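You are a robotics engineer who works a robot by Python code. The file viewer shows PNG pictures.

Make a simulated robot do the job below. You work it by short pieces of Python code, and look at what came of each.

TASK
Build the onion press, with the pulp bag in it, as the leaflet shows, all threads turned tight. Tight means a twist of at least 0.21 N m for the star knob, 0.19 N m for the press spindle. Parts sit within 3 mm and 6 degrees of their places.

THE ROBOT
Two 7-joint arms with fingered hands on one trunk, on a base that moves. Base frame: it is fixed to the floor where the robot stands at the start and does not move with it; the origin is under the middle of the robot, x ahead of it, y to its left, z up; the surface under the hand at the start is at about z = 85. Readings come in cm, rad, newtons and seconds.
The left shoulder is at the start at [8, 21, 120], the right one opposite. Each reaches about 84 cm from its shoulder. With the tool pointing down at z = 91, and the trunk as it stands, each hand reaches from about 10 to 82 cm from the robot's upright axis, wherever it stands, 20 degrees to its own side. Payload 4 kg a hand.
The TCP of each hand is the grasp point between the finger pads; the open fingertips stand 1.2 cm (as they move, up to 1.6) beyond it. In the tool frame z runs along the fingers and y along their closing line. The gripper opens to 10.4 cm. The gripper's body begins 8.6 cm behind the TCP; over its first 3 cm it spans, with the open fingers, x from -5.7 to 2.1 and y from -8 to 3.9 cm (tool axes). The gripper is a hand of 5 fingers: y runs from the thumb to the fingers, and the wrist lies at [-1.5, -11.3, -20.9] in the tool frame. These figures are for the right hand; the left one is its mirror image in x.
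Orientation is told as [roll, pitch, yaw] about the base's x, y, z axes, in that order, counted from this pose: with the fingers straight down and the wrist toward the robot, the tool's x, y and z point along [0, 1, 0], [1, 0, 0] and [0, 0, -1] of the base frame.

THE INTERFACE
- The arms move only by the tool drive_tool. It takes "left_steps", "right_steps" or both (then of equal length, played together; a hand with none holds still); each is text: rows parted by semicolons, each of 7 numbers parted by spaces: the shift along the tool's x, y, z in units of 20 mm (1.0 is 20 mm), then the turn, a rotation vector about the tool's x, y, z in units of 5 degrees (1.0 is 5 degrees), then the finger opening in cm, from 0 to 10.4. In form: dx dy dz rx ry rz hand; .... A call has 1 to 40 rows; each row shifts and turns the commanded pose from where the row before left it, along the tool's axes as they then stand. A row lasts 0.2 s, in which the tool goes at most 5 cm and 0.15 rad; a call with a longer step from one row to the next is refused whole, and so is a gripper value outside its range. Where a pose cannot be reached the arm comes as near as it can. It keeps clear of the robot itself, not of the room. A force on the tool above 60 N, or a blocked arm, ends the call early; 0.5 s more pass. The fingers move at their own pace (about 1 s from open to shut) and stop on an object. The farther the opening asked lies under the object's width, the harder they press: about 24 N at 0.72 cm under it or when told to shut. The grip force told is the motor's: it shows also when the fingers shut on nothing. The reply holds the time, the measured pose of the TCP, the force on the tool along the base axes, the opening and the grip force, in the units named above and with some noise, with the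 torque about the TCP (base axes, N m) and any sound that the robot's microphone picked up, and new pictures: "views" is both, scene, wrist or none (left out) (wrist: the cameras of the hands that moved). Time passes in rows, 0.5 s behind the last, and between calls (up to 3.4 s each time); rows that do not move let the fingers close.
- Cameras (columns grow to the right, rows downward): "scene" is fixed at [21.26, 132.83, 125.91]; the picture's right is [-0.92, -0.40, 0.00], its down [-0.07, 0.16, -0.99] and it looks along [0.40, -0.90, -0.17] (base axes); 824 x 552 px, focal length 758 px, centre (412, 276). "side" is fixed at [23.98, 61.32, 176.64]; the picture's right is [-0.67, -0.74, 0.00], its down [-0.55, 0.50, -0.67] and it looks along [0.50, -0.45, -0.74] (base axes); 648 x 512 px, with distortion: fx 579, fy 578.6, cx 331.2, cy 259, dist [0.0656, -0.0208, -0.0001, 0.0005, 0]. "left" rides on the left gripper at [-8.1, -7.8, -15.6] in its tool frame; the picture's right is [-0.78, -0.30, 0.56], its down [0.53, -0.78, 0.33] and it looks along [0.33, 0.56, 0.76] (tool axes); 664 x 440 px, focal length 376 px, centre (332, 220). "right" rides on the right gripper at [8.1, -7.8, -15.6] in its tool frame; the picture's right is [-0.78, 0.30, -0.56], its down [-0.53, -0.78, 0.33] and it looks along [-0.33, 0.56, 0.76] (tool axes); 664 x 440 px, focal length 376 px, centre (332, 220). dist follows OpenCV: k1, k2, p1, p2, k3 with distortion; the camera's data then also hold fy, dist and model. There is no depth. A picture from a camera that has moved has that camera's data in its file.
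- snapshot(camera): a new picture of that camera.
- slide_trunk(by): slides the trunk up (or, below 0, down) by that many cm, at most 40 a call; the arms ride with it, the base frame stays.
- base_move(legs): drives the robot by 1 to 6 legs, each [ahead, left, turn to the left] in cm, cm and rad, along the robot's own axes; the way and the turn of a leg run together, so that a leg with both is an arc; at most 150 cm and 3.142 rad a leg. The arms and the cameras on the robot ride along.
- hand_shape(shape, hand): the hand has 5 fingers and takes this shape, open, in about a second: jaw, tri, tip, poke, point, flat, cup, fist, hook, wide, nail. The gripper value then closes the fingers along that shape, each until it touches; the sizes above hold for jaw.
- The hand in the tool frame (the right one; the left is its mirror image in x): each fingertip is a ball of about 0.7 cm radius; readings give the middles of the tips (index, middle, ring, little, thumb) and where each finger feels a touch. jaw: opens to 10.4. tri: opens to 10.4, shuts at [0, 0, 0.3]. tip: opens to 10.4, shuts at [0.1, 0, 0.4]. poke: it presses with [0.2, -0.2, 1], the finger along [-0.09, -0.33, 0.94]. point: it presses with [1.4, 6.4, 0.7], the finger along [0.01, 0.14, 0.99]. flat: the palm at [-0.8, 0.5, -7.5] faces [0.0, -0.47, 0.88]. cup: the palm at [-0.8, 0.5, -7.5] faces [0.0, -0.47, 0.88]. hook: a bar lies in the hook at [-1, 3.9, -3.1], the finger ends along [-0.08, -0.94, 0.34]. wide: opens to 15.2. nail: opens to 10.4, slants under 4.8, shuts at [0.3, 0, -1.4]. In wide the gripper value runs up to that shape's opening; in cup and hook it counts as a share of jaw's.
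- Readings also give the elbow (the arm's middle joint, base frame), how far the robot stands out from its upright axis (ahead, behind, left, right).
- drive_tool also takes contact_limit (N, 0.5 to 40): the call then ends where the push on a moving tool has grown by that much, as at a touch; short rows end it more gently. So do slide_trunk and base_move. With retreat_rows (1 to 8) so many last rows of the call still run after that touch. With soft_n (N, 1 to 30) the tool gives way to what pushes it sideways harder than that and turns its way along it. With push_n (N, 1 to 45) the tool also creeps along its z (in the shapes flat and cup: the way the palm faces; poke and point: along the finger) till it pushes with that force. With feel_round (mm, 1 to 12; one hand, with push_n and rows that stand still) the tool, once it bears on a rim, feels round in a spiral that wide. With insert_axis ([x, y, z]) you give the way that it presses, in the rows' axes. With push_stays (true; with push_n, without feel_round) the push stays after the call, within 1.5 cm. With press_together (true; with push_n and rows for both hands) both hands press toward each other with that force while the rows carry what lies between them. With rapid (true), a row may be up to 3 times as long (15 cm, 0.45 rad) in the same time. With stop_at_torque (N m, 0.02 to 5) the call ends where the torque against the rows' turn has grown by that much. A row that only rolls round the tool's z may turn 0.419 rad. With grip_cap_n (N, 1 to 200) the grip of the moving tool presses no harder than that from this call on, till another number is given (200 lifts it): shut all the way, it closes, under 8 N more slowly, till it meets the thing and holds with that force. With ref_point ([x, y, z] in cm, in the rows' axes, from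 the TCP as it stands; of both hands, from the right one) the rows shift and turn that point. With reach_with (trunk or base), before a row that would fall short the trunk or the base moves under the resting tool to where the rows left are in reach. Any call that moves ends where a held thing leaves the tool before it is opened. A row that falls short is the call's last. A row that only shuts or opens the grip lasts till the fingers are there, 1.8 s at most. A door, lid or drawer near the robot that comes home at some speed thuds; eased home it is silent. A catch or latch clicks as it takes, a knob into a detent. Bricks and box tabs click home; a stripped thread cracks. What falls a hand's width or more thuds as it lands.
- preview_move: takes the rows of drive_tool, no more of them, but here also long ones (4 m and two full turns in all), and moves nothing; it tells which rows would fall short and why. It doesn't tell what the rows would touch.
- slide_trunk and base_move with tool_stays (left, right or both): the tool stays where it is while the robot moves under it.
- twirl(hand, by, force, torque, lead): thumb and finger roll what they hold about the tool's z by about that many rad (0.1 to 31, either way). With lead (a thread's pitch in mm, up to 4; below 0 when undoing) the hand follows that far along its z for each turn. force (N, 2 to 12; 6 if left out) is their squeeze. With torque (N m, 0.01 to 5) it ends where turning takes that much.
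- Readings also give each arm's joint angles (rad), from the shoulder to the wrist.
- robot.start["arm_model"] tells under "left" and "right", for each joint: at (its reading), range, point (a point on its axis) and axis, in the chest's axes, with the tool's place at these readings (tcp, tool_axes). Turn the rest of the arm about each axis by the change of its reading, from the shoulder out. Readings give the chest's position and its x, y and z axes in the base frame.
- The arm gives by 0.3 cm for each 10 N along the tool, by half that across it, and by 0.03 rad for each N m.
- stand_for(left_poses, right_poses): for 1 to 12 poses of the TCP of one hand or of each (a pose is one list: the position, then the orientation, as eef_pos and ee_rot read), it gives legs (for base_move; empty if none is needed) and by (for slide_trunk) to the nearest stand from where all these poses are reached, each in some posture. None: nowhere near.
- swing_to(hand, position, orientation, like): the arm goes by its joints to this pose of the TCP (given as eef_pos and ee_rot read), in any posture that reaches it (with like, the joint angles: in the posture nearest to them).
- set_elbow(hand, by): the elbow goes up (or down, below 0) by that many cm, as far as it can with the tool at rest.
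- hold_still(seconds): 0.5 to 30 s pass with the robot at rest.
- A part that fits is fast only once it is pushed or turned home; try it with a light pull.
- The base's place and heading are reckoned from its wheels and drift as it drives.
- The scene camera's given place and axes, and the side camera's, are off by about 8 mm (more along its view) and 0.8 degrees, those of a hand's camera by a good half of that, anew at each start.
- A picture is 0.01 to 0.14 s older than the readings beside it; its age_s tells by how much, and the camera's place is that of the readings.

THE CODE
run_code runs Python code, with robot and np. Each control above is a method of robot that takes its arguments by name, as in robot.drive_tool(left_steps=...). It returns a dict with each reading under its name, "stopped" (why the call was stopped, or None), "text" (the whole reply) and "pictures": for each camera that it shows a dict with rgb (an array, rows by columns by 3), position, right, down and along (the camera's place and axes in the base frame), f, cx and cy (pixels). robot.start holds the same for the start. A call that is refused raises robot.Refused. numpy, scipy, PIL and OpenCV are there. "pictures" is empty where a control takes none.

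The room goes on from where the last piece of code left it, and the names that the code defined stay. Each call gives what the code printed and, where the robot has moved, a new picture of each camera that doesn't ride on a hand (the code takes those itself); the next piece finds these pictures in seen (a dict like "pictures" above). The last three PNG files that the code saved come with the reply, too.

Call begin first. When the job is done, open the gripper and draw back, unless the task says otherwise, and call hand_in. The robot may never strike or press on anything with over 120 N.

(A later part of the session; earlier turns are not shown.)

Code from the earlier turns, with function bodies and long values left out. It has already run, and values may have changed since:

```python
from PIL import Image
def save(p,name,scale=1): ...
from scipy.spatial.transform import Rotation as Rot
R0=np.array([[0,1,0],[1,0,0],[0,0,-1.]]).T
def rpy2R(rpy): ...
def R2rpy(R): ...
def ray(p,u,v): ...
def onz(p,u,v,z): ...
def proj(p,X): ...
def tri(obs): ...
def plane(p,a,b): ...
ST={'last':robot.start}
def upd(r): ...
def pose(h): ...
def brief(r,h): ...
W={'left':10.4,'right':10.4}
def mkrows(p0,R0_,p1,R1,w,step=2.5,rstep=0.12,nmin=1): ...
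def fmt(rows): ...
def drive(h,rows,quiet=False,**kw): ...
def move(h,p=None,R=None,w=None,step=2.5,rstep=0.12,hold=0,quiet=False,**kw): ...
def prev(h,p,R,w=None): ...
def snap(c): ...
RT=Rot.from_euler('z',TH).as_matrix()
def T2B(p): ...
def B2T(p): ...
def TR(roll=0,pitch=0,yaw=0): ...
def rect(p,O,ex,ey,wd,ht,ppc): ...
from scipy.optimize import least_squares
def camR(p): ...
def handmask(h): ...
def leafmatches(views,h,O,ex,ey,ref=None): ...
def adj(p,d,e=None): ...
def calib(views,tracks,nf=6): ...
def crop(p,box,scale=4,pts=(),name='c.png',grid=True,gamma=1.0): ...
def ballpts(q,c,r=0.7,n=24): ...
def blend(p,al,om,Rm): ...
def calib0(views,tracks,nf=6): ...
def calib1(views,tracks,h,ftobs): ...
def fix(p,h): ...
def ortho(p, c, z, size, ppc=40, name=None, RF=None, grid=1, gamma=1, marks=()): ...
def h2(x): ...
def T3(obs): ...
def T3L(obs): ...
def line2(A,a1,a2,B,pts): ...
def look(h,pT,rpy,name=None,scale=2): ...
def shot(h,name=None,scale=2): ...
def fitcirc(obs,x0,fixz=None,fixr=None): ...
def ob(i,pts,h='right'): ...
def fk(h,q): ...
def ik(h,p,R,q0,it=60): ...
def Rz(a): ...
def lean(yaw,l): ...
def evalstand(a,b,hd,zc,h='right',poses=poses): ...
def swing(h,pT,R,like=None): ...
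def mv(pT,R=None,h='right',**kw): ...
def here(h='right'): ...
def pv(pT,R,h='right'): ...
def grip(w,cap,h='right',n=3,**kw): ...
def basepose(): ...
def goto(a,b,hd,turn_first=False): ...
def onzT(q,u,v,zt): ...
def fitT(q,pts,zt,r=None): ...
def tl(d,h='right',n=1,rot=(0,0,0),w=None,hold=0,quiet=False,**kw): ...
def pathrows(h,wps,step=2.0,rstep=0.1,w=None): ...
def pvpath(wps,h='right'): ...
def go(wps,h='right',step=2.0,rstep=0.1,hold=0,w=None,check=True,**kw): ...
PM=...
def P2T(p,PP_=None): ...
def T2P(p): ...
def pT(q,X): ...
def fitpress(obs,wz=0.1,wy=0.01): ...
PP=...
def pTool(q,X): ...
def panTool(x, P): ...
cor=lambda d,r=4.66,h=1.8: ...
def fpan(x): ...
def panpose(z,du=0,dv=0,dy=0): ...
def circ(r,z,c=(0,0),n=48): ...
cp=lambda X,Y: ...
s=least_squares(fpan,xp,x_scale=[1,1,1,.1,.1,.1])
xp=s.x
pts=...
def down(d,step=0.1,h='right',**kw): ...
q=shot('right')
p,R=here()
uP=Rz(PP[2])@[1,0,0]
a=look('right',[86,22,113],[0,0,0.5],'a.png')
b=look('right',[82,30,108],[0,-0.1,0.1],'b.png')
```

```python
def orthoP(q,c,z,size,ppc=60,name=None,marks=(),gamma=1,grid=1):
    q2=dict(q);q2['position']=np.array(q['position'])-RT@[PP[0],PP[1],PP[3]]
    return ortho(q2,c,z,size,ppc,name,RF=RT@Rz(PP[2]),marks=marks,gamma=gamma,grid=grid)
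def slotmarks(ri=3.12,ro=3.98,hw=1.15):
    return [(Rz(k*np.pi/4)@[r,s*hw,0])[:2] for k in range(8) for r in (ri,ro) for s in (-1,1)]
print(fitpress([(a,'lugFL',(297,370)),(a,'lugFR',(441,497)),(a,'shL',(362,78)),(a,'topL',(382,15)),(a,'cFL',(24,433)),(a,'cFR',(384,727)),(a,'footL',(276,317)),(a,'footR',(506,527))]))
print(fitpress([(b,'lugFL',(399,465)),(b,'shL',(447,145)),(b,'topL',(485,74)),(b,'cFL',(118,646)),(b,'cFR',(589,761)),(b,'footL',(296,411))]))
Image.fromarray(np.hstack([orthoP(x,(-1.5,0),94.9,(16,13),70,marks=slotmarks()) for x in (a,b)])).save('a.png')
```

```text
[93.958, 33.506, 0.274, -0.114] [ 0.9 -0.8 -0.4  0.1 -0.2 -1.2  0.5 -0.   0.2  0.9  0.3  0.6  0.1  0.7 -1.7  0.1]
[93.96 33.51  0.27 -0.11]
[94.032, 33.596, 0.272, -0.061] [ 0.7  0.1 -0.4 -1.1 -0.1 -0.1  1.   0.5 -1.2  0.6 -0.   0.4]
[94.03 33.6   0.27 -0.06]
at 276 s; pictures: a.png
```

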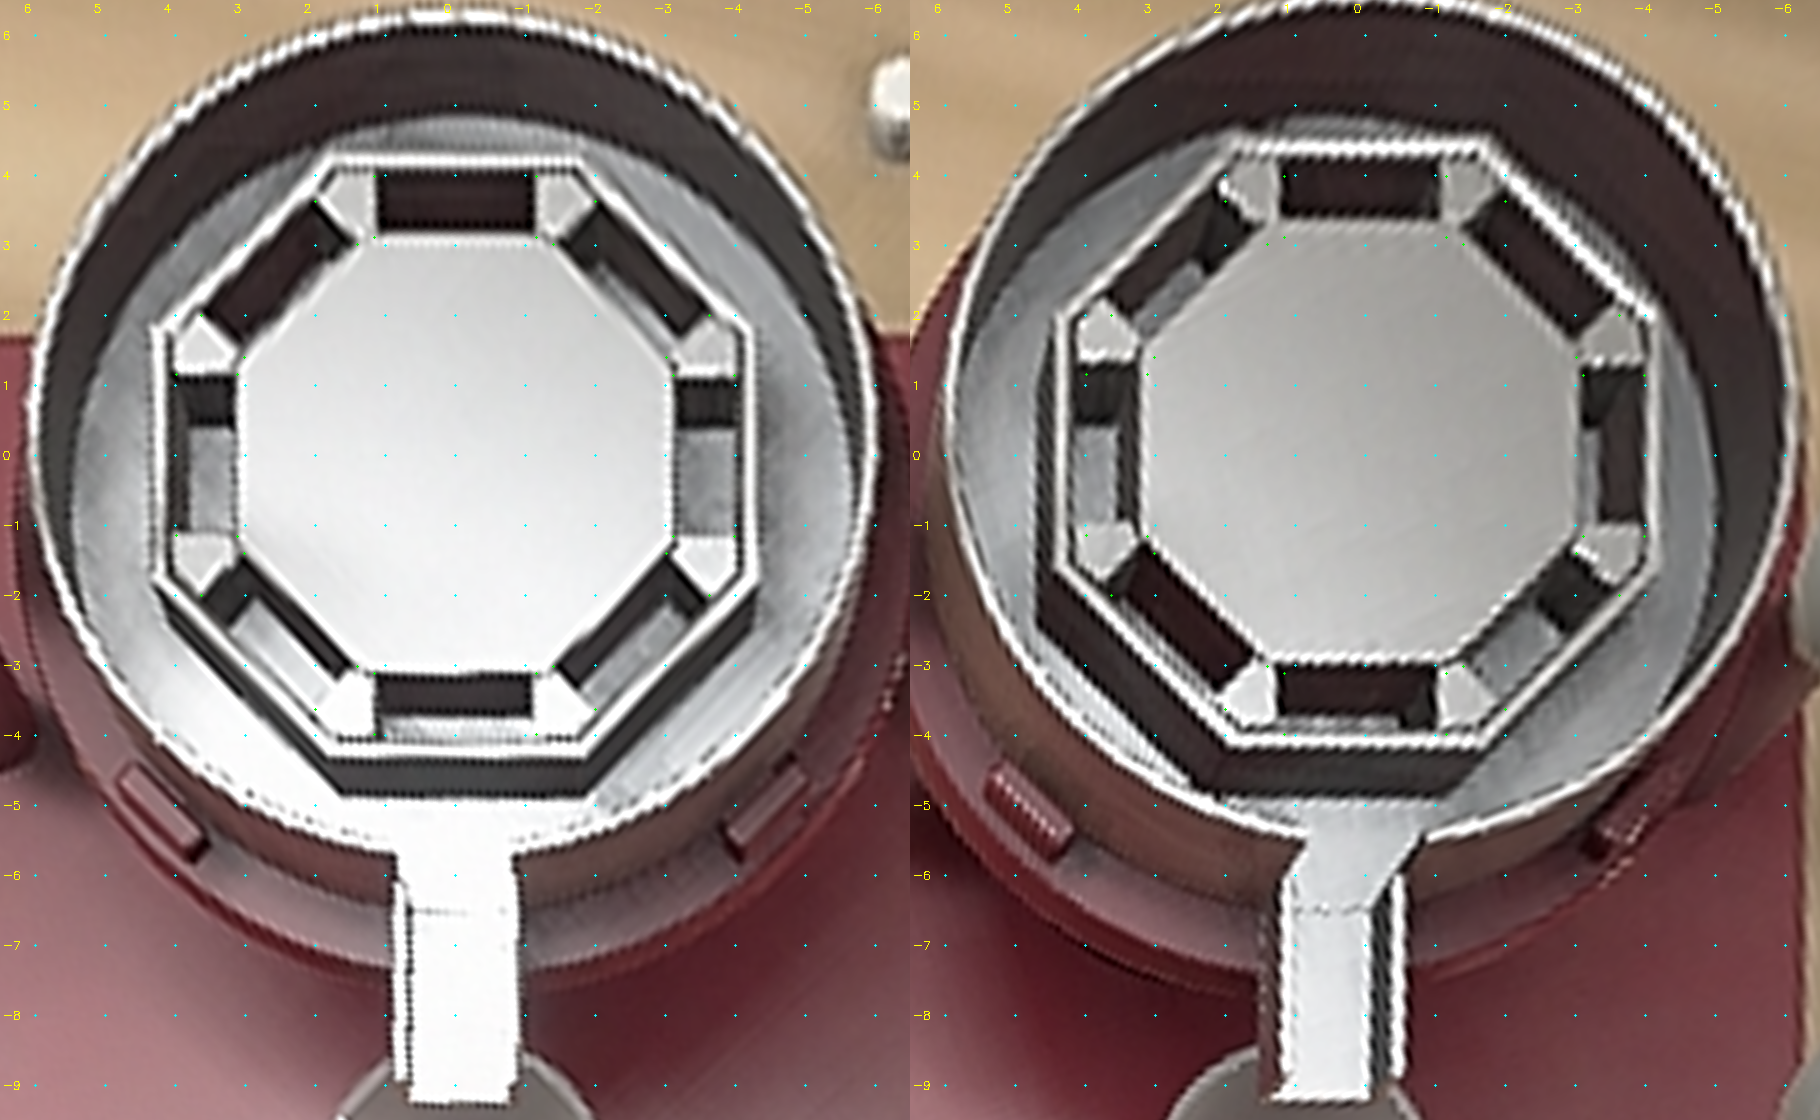

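```python
PP=np.array([93.95,33.53,0.272,-0.05])
# slot k (0=back, 2=left, 4=front, 6=right): hand yaw rel. to press, lean, rack place
PLAN={2:(np.pi/2,-0.95,'f1'),6:(np.pi/2,-0.6,'b1'),7:(-np.pi/4,-0.35,'f2'),0:(0,-0.1,'b2'),1:(np.pi/4,-0.1,'f3'),3:(-np.pi/4,-0.1,'b3'),5:(np.pi/4,-0.1,'f4'),4:(0,-0.1,'b4')}
RACK={r+str(i+1):np.array([a,-10.1-4.74*i,94.5]) for r,a in (('f',58.73),('b',64.73)) for i in range(4)}
ps={}
for k,(y,l,n) in PLAN.items():
    ps['s%d'%k]=(P2T(Rz(k*np.pi/4)@[3.58,0,101]),lean(PP[2]+y,l));ps[n]=(RACK[n]+[0,0,-1],lean(0,l))
for st in [(25,30,0.4,126),(25,40,0.3,126),(25,40,0.3,132),(25,38,0.15,130),(25,44,0.3,128)]: evalstand(*st,poses=ps)
```

```text
(25, 30, 0.4, 126) s2 0.69/43 | f1 0.25/22 | s6 0.33/48 | b1 0.36/23 | s7 0.40/58 | f2 0.27/27 | s0 0.83/50 | b2 0.15/33 | s1 0.57/51 | f3 0.09/35 | s3 0.62/50 | b3 0.20/37 | s5 0.40/47 | f4 0.16/40 | s4 0.71/43 | b4 0.25/41
(25, 40, 0.3, 126) s2 0.56/44 | f1 0.47/26 | s6 0.27/50 | b1 0.60/30 | s7 0.62/56 | f2 0.28/35 | s0 0.79/49 | b2 0.26/41 | s1 0.48/51 | f3 0.22/44 | s3 0.67/47 | b3 0.32/45 | s5 0.32/48 | f4 0.31/48 | s4 0.66/42 | b4 0.40/50
(25, 40, 0.3, 132) s2 0.66/46 | f1 0.60/31 | s6 0.38/51 | b1 0.73/33 | s7 0.54/56 | f2 0.47/37 | s0 0.91/50 | b2 0.37/43 | s1 0.59/52 | f3 0.32/46 | s3 0.76/48 | b3 0.43/47 | s5 0.42/49 | f4 0.40/50 | s4 0.77/43 | b4 0.51/51
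(25, 38, 0.15, 130) s2 0.72/48 | f1 0.55/29 | s6 0.46/53 | b1 0.64/31 | s7 X3 | f2 0.47/34 | s0 0.81/53 | b2 0.36/40 | s1 0.65/55 | f3 0.27/42 | s3 0.73/52 | b3 0.39/44 | s5 0.50/51 | f4 0.33/46 | s4 0.79/46 | b4 0.45/48
(25, 44, 0.3, 128) s2 0.53/44 | f1 0.62/30 | s6 0.27/51 | b1 0.74/34 | s7 0.70/54 | f2 0.36/39 | s0 0.80/49 | b2 0.34/45 | s1 0.47/51 | f3 0.32/48 | s3 0.72/46 | b3 0.42/49 | s5 0.31/48 | f4 0.42/52 | s4 0.67/42 | b4 0.53/54
at 276 s; pictures: none, as the robot has not moved
```

```python
mv([76,16,110],lean(0.3,0),quiet=True)
upd(robot.slide_trunk(by=5))
goto(24.8,41,0.3)
print(here()[0],ST['last']['chest position'])
a=look('right',[86,22,113],[0,0,0.5],'a.png')
go([([76,5,110],lean(0.1,0)),([62,-22,104],lean(0,0))],quiet=True)
b=shot('right','b.png');print(ST['last']['right_joint angles'],B2T(ST['last']['right_elbow']))
ortho(b,(62,-17),94.5,(12,22),70,'c.png',marks=[v[:2] for v in RACK.values()]);
```

```text
base [25.05 41.27  0.3 ] None ['robot x, y, heading: [16.08, 45.52, 0.503]', 'stands out: [47.4, 27.0, 57.4, 38.8]']
[ 74.23  22.13 114.93] [16.14, 45.38, 131.15]
42 err 0.15 [ 0.  0. -0.] elbow [ 62.59  41.27 130.49]
every row is in reach
[1.051, 1.408, 1.553, 1.124, -0.796, -1.71, -1.855] [ 61.54   4.4  126.25]
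at 290 s; pictures: scene, side, a.png, b.png, c.png
```

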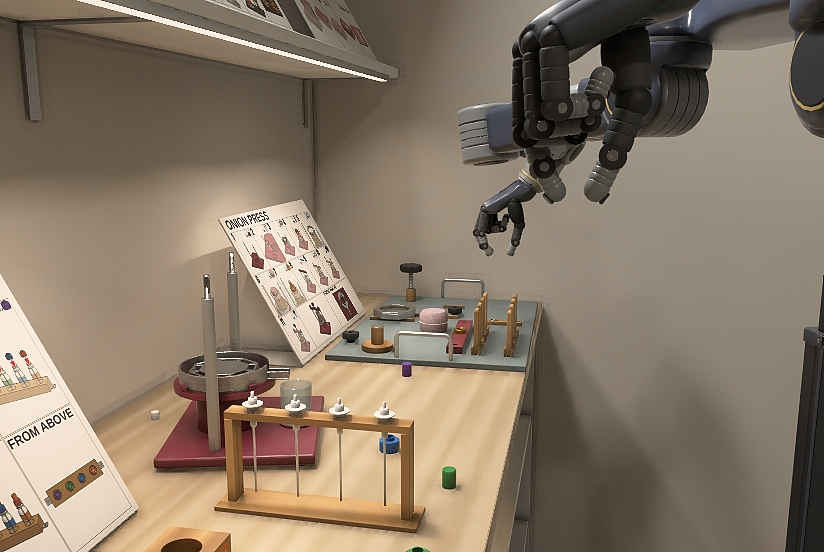

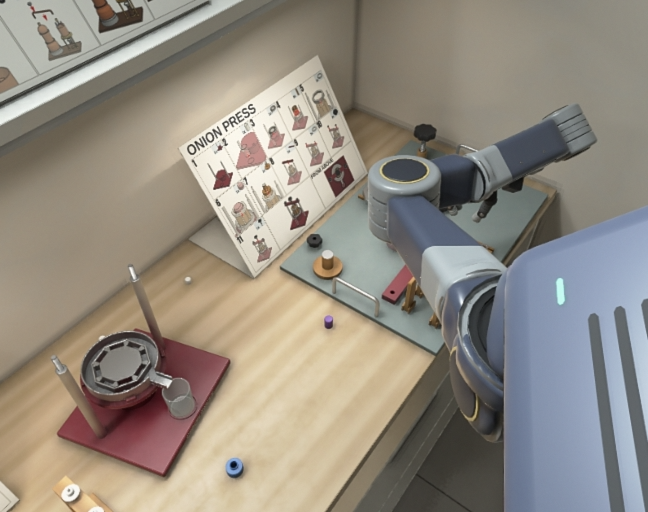

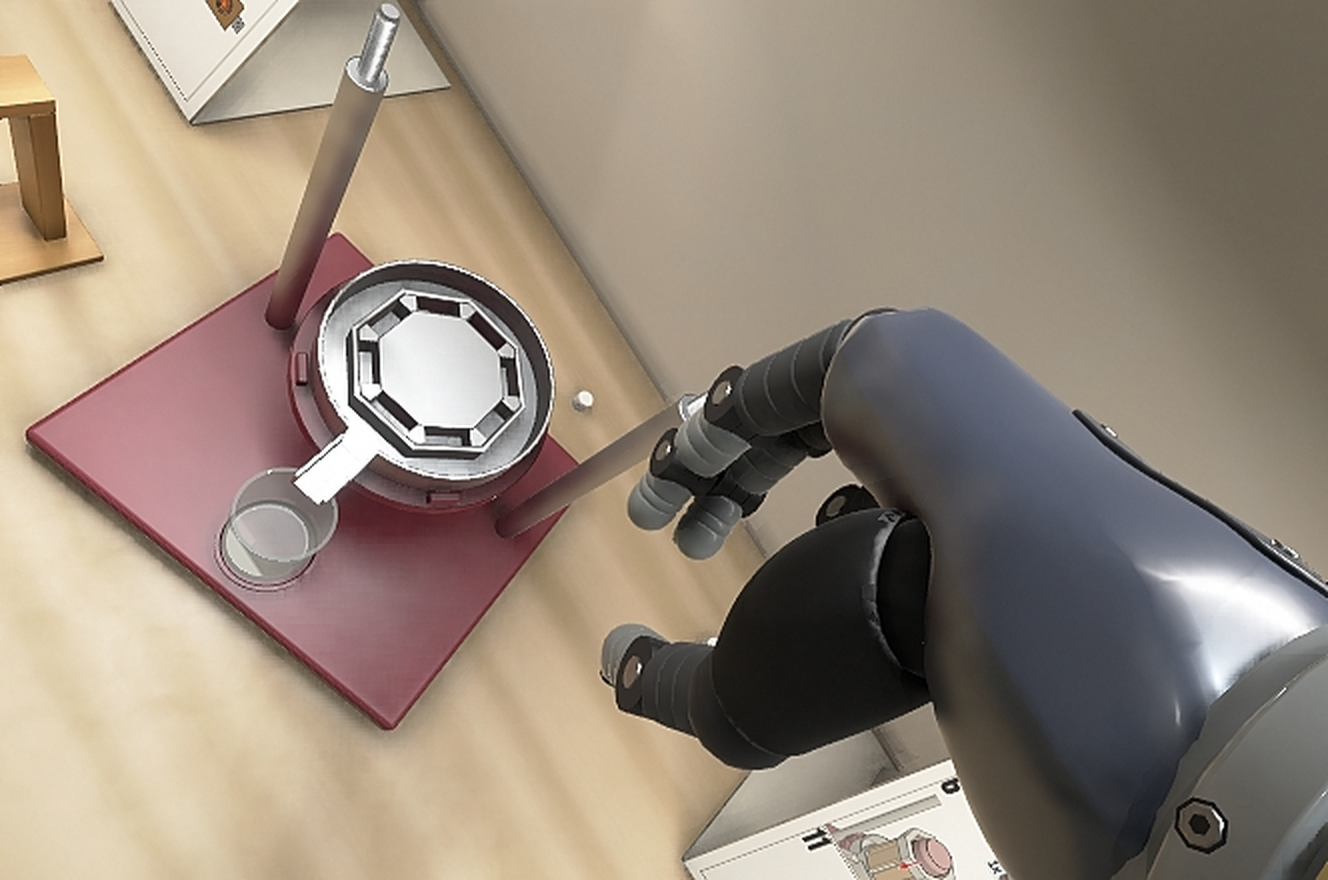

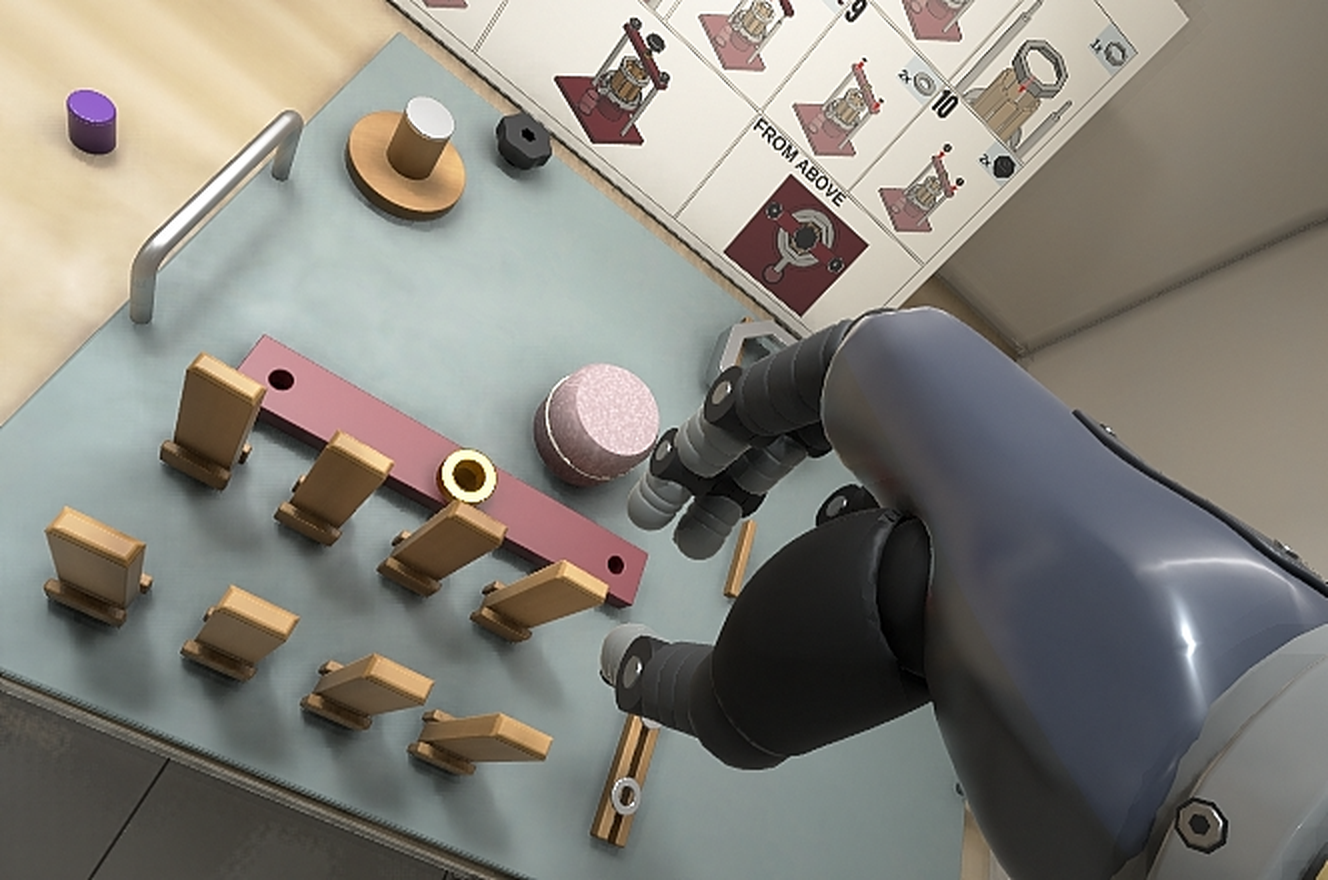

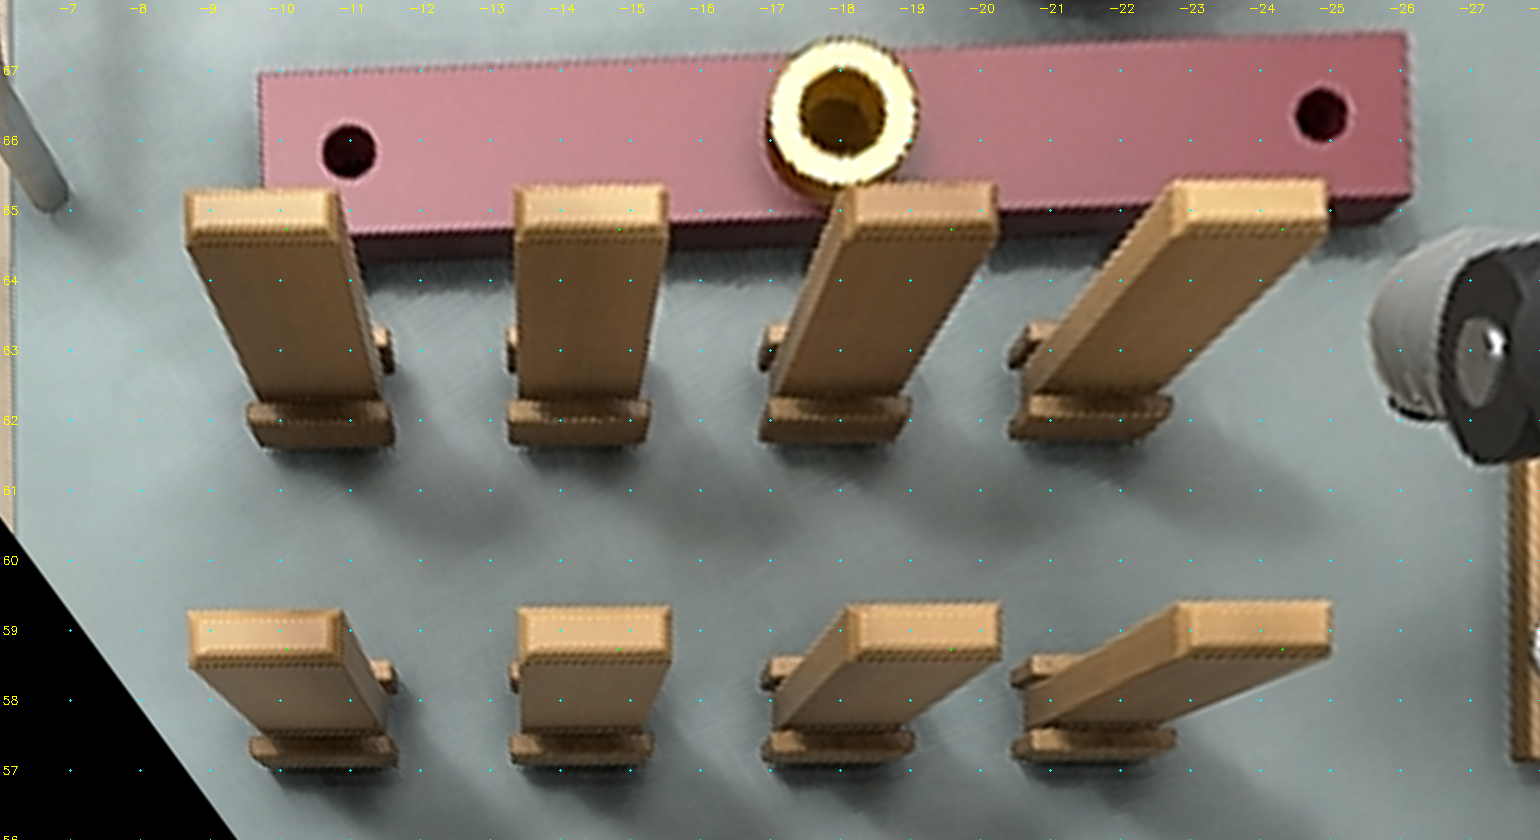

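```python
PP=fitpress([(a,'lugFL',(302,368)),(a,'lugFR',(445,495)),(a,'shL',(367,75)),(a,'topL',(387,12)),(a,'cFL',(28,433)),(a,'cFR',(390,726)),(a,'footL',(280,316)),(a,'footR',(510,525))])
RACK={r+str(i+1):np.array([a_+0.038*i,b_-4.7*i,94.5]) for r,a_,b_ in (('f',58.93,-9.79),('b',64.96,-9.74)) for i in range(4)}
TY=0.008
GC=np.array([0,-0.08,0.38])
def pickpose(n,l,dz=0,depth=1.25):
    R=lean(TY,l);return RACK[n]+[0,0,dz-depth]-R@GC,R
def stavebox(z0,z1,hw=1.1,ht=0.4,n=1): return np.array([[sa*ht,sb*hw,z] for z in np.linspace(z0,z1,n+1) for sa in (-1,1) for sb in (-1,1)])
go([pickpose('f1',-0.95,9),pickpose('f1',-0.95,4)],hold=1)
q=shot('right');print(ST['last']['right_joint angles'],B2T(ST['last']['right_elbow']))
crop(q,(100,120,420,440),4,pT(q,RACK['f1']+stavebox(-0.15,-7.4)),name='a.png');
```

```text
[93.992, 33.744, 0.275, -0.078] [ 0.6 -0.6  0.   0.1 -0.2 -1.   0.7 -0.1  0.5  0.7  0.1  0.3 -0.3  0.8 -1.8  0.2]
every row is in reach
right pos [59.79  2.73 97.55] rot [-0.947, -0.001, 0.215] F [0.5, 0.5, -0.2] T [-0.01, 0.0, -0.01] w 2.52 g 0.1 stop None
   > right joints allow a turn about the tool's z of: [3.316, -2.094]
[-0.134, 0.827, 2.22, 2.049, 0.443, -1.126, -2.583] [ 58.58  34.04 111.89]
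at 294 s; pictures: scene, side, a.png
```

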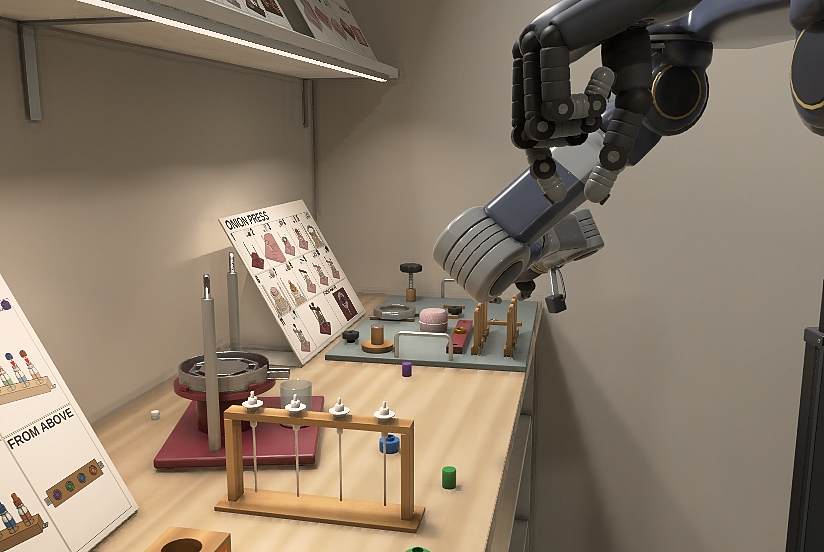

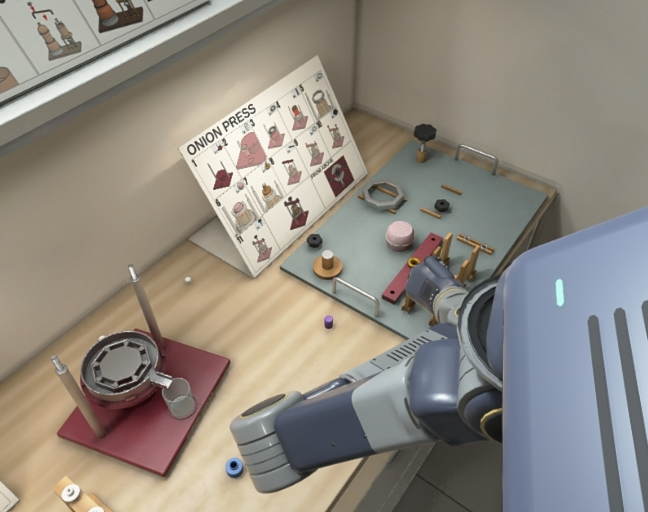

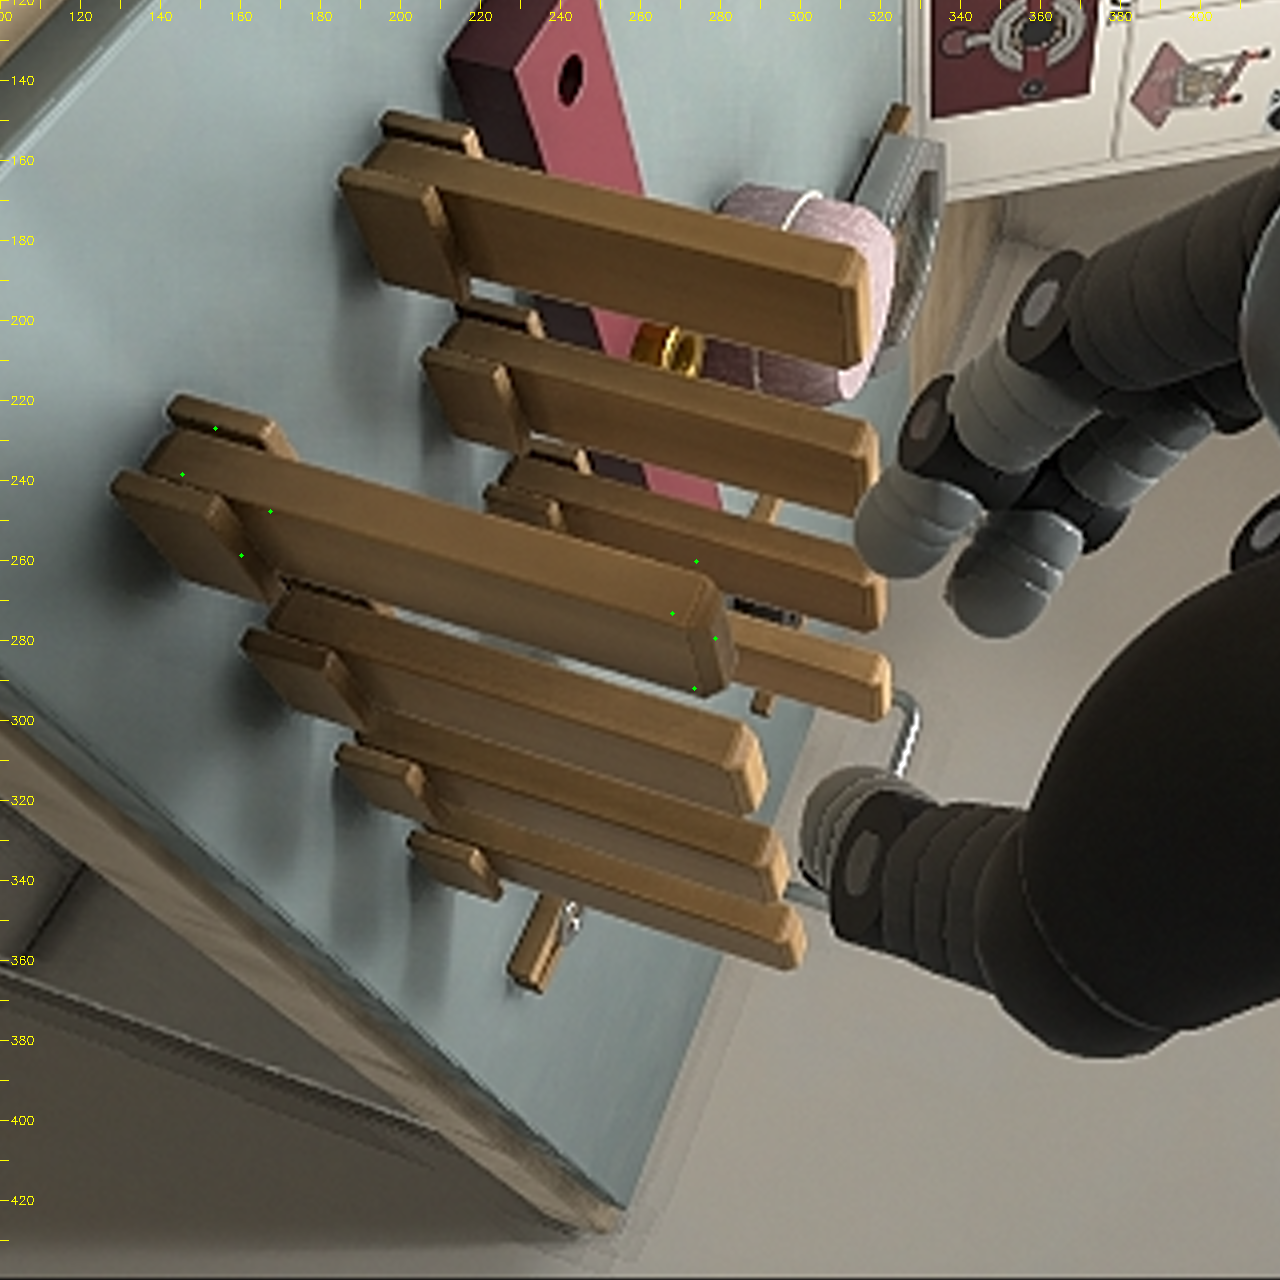

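```python
def pxshift(q,X,duv):
    # world shift (table axes), across the view, for a pixel shift at point X
    d=(T2B(X)-q['position'])@q['along'];return B2T((np.array(q['right'])*duv[0]+np.array(q['down'])*duv[1])*d/q['f'])
d=pxshift(q,RACK['f1'],(2.4,2.8));print(d)
p,R=pickpose('f1',-0.95)
go([(p+d,R)],step=0.4,contact_limit=3,hold=1)
q0=shot('right')
r=grip(0,8);print(r['right_fingertips'])
q=shot('right')
Image.fromarray(np.hstack([crop(x,(140,180,400,380),3.5,pT(x,RACK['f1']+d+stavebox(-0.15,-7.4)),name=None) for x in (q0,q)])).save('a.png')
```

```text
[-0.08 -0.09  0.16]
every row is in reach
right pos [59.55  2.65 93.57] rot [-0.948, 0.001, 0.215] F [-0.5, 0.0, -0.2] T [-0.02, 0.02, -0.01] w 2.52 g 0.1 stop None
   > right joints allow a turn about the tool's z of: [3.142, -2.269]
right pos [59.6   2.7  93.58] rot [-0.947, -0.001, 0.215] F [0.7, 0.2, -0.8] T [0.03, -0.03, -0.01] w 0.21 g 7.8 stop None
   > right_touch: [[0.93, 0.22, 0.51], [-0.88, 0.15, 0.4], -, -, [-0.04, -0.59, 0.25]]
   > right joints allow a turn about the tool's z of: [3.142, -2.269]
[[0.95, 0.76, 0.51], [-0.88, 0.72, 0.34], [-2.52, -0.72, -6.03], [-3.57, -0.85, -6.59], [-0.02, -1.09, 0.35]]
at 300 s; pictures: scene, side, a.png
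```

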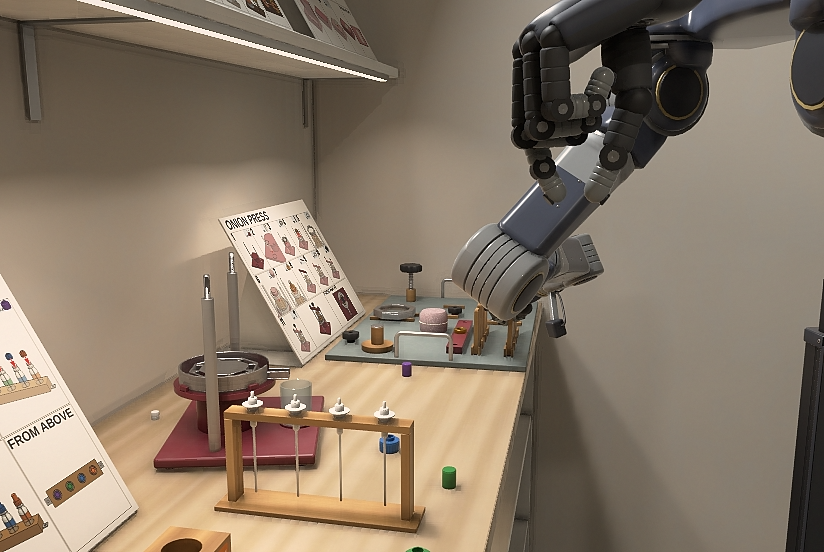

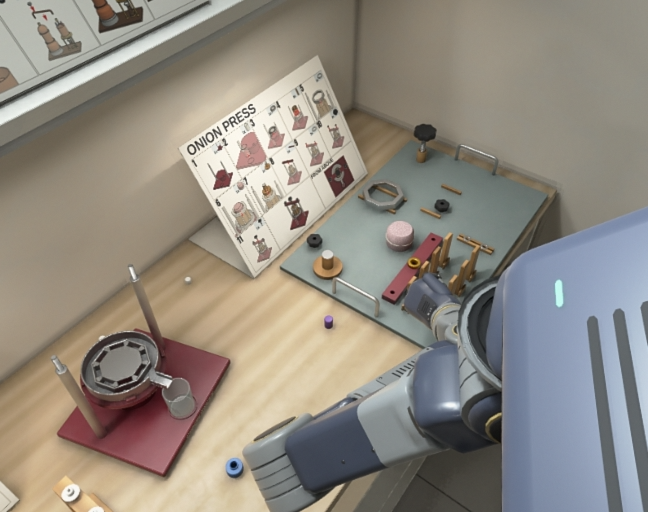

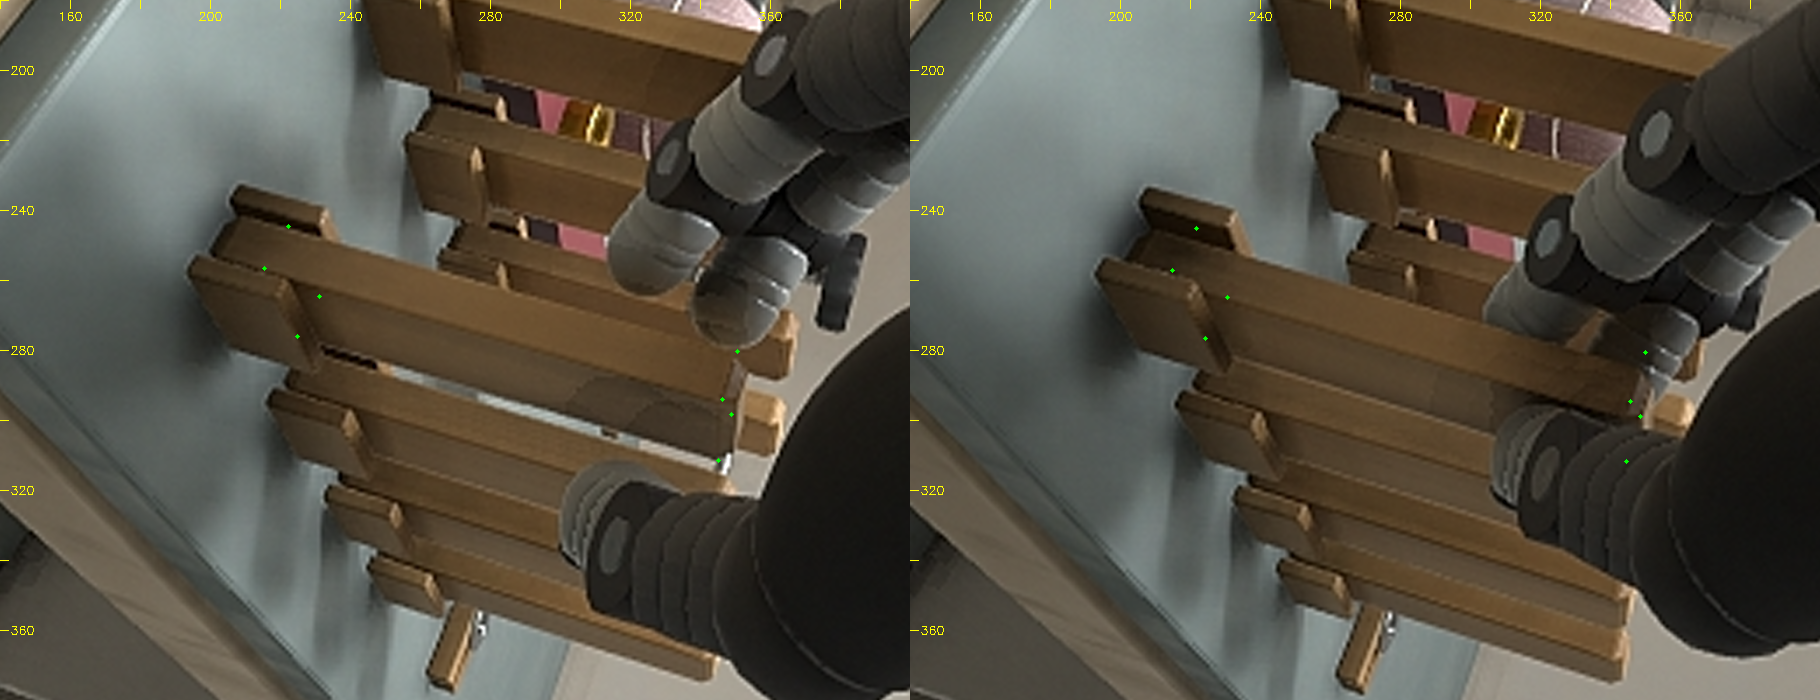

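```python
down(-2.0,step=0.4,quiet=True)
q1=shot('right')
down(-9,step=1.5)
q=shot('right')
Image.fromarray(np.hstack([crop(x,(160,200,400,350),4,name=None) for x in (q1,q)])).save('a.png')
```

```text
right pos [ 59.43   2.87 104.48] rot [-0.947, 0.001, 0.215] F [0.8, -0.7, 0.4] T [0.02, -0.01, -0.02] w 0.22 g 7.8 stop None
   > right_touch: [[0.83, 0.12, 0.53], [-0.93, 0.29, 0.23], -, -, [0.03, -0.61, 0.24]]
   > right joints allow a turn about the tool's z of: [3.491, -1.745]
at 304 s; pictures: scene, side, a.png
```

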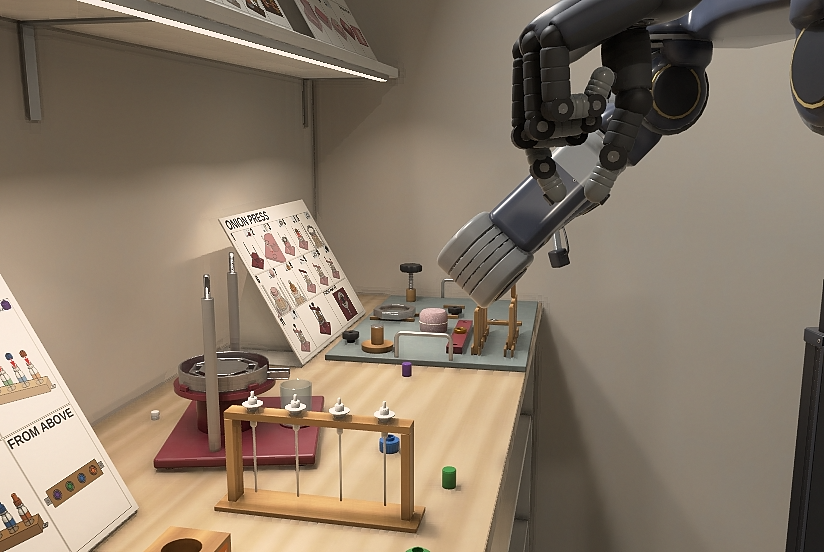

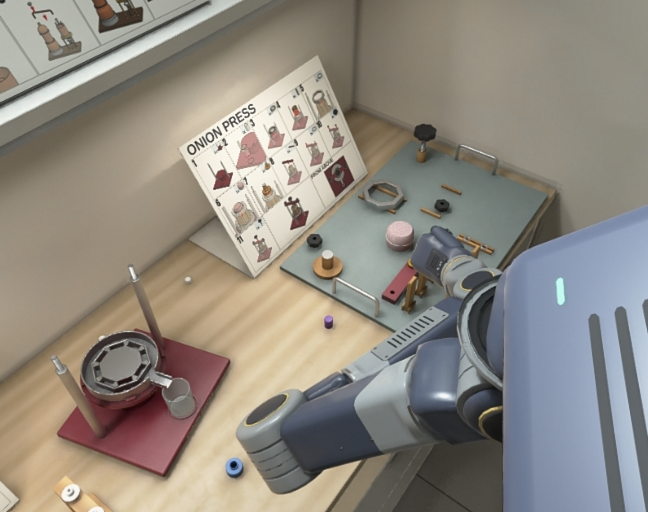

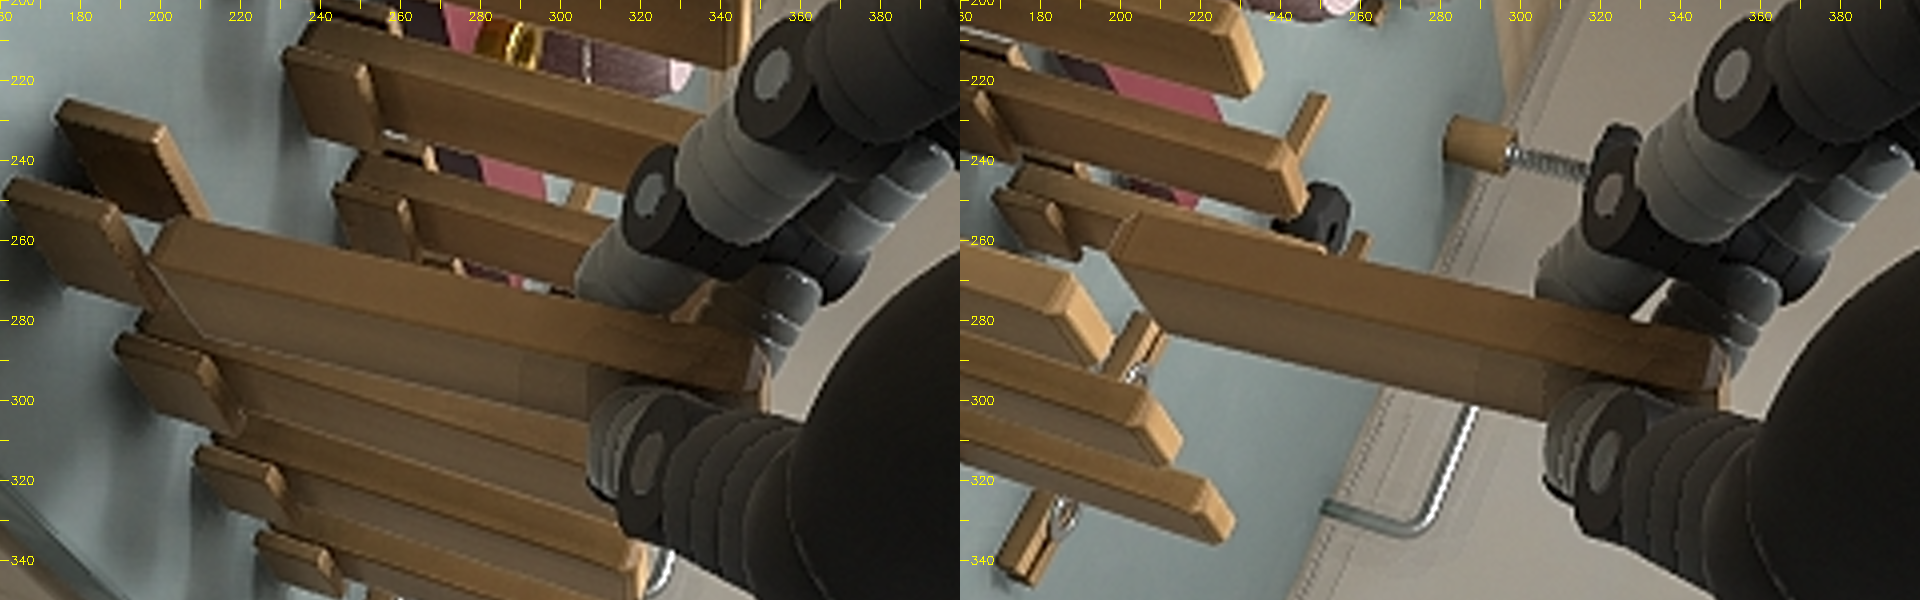

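```python
l=-0.95;yw=PP[2]+np.pi/2
go([([68,0,110],lean(0.3,l)),([76,14,110],lean(1.0,l)),(P2T([-12,1,107]),lean(yw,l))],hold=1)
q=shot('right');print(ST['last']['right_joint angles'],B2T(ST['last']['right_elbow']))
save(q,'b.png',1.5);crop(q,(180,230,380,330),8,name='a.png');
```

```text
every row is in reach
right pos [ 74.    47.59 106.82] rot [-0.952, 0.003, 2.051] F [-0.3, 0.0, -0.2] T [-0.02, -0.02, 0.01] w 0.17 g 8.4 stop None
   > right_touch: [[0.88, 0.12, 0.42], [-0.96, 0.28, 0.36], -, -, [0.04, -0.57, 0.31]]
   > right joints allow a turn about the tool's z of: [2.967, -3.84]
[-0.304, 0.557, 1.082, 1.826, 0.628, -1.89, -2.363] [ 49.95  33.21 105.56]
at 310 s; pictures: scene, side, b.png, a.png
```

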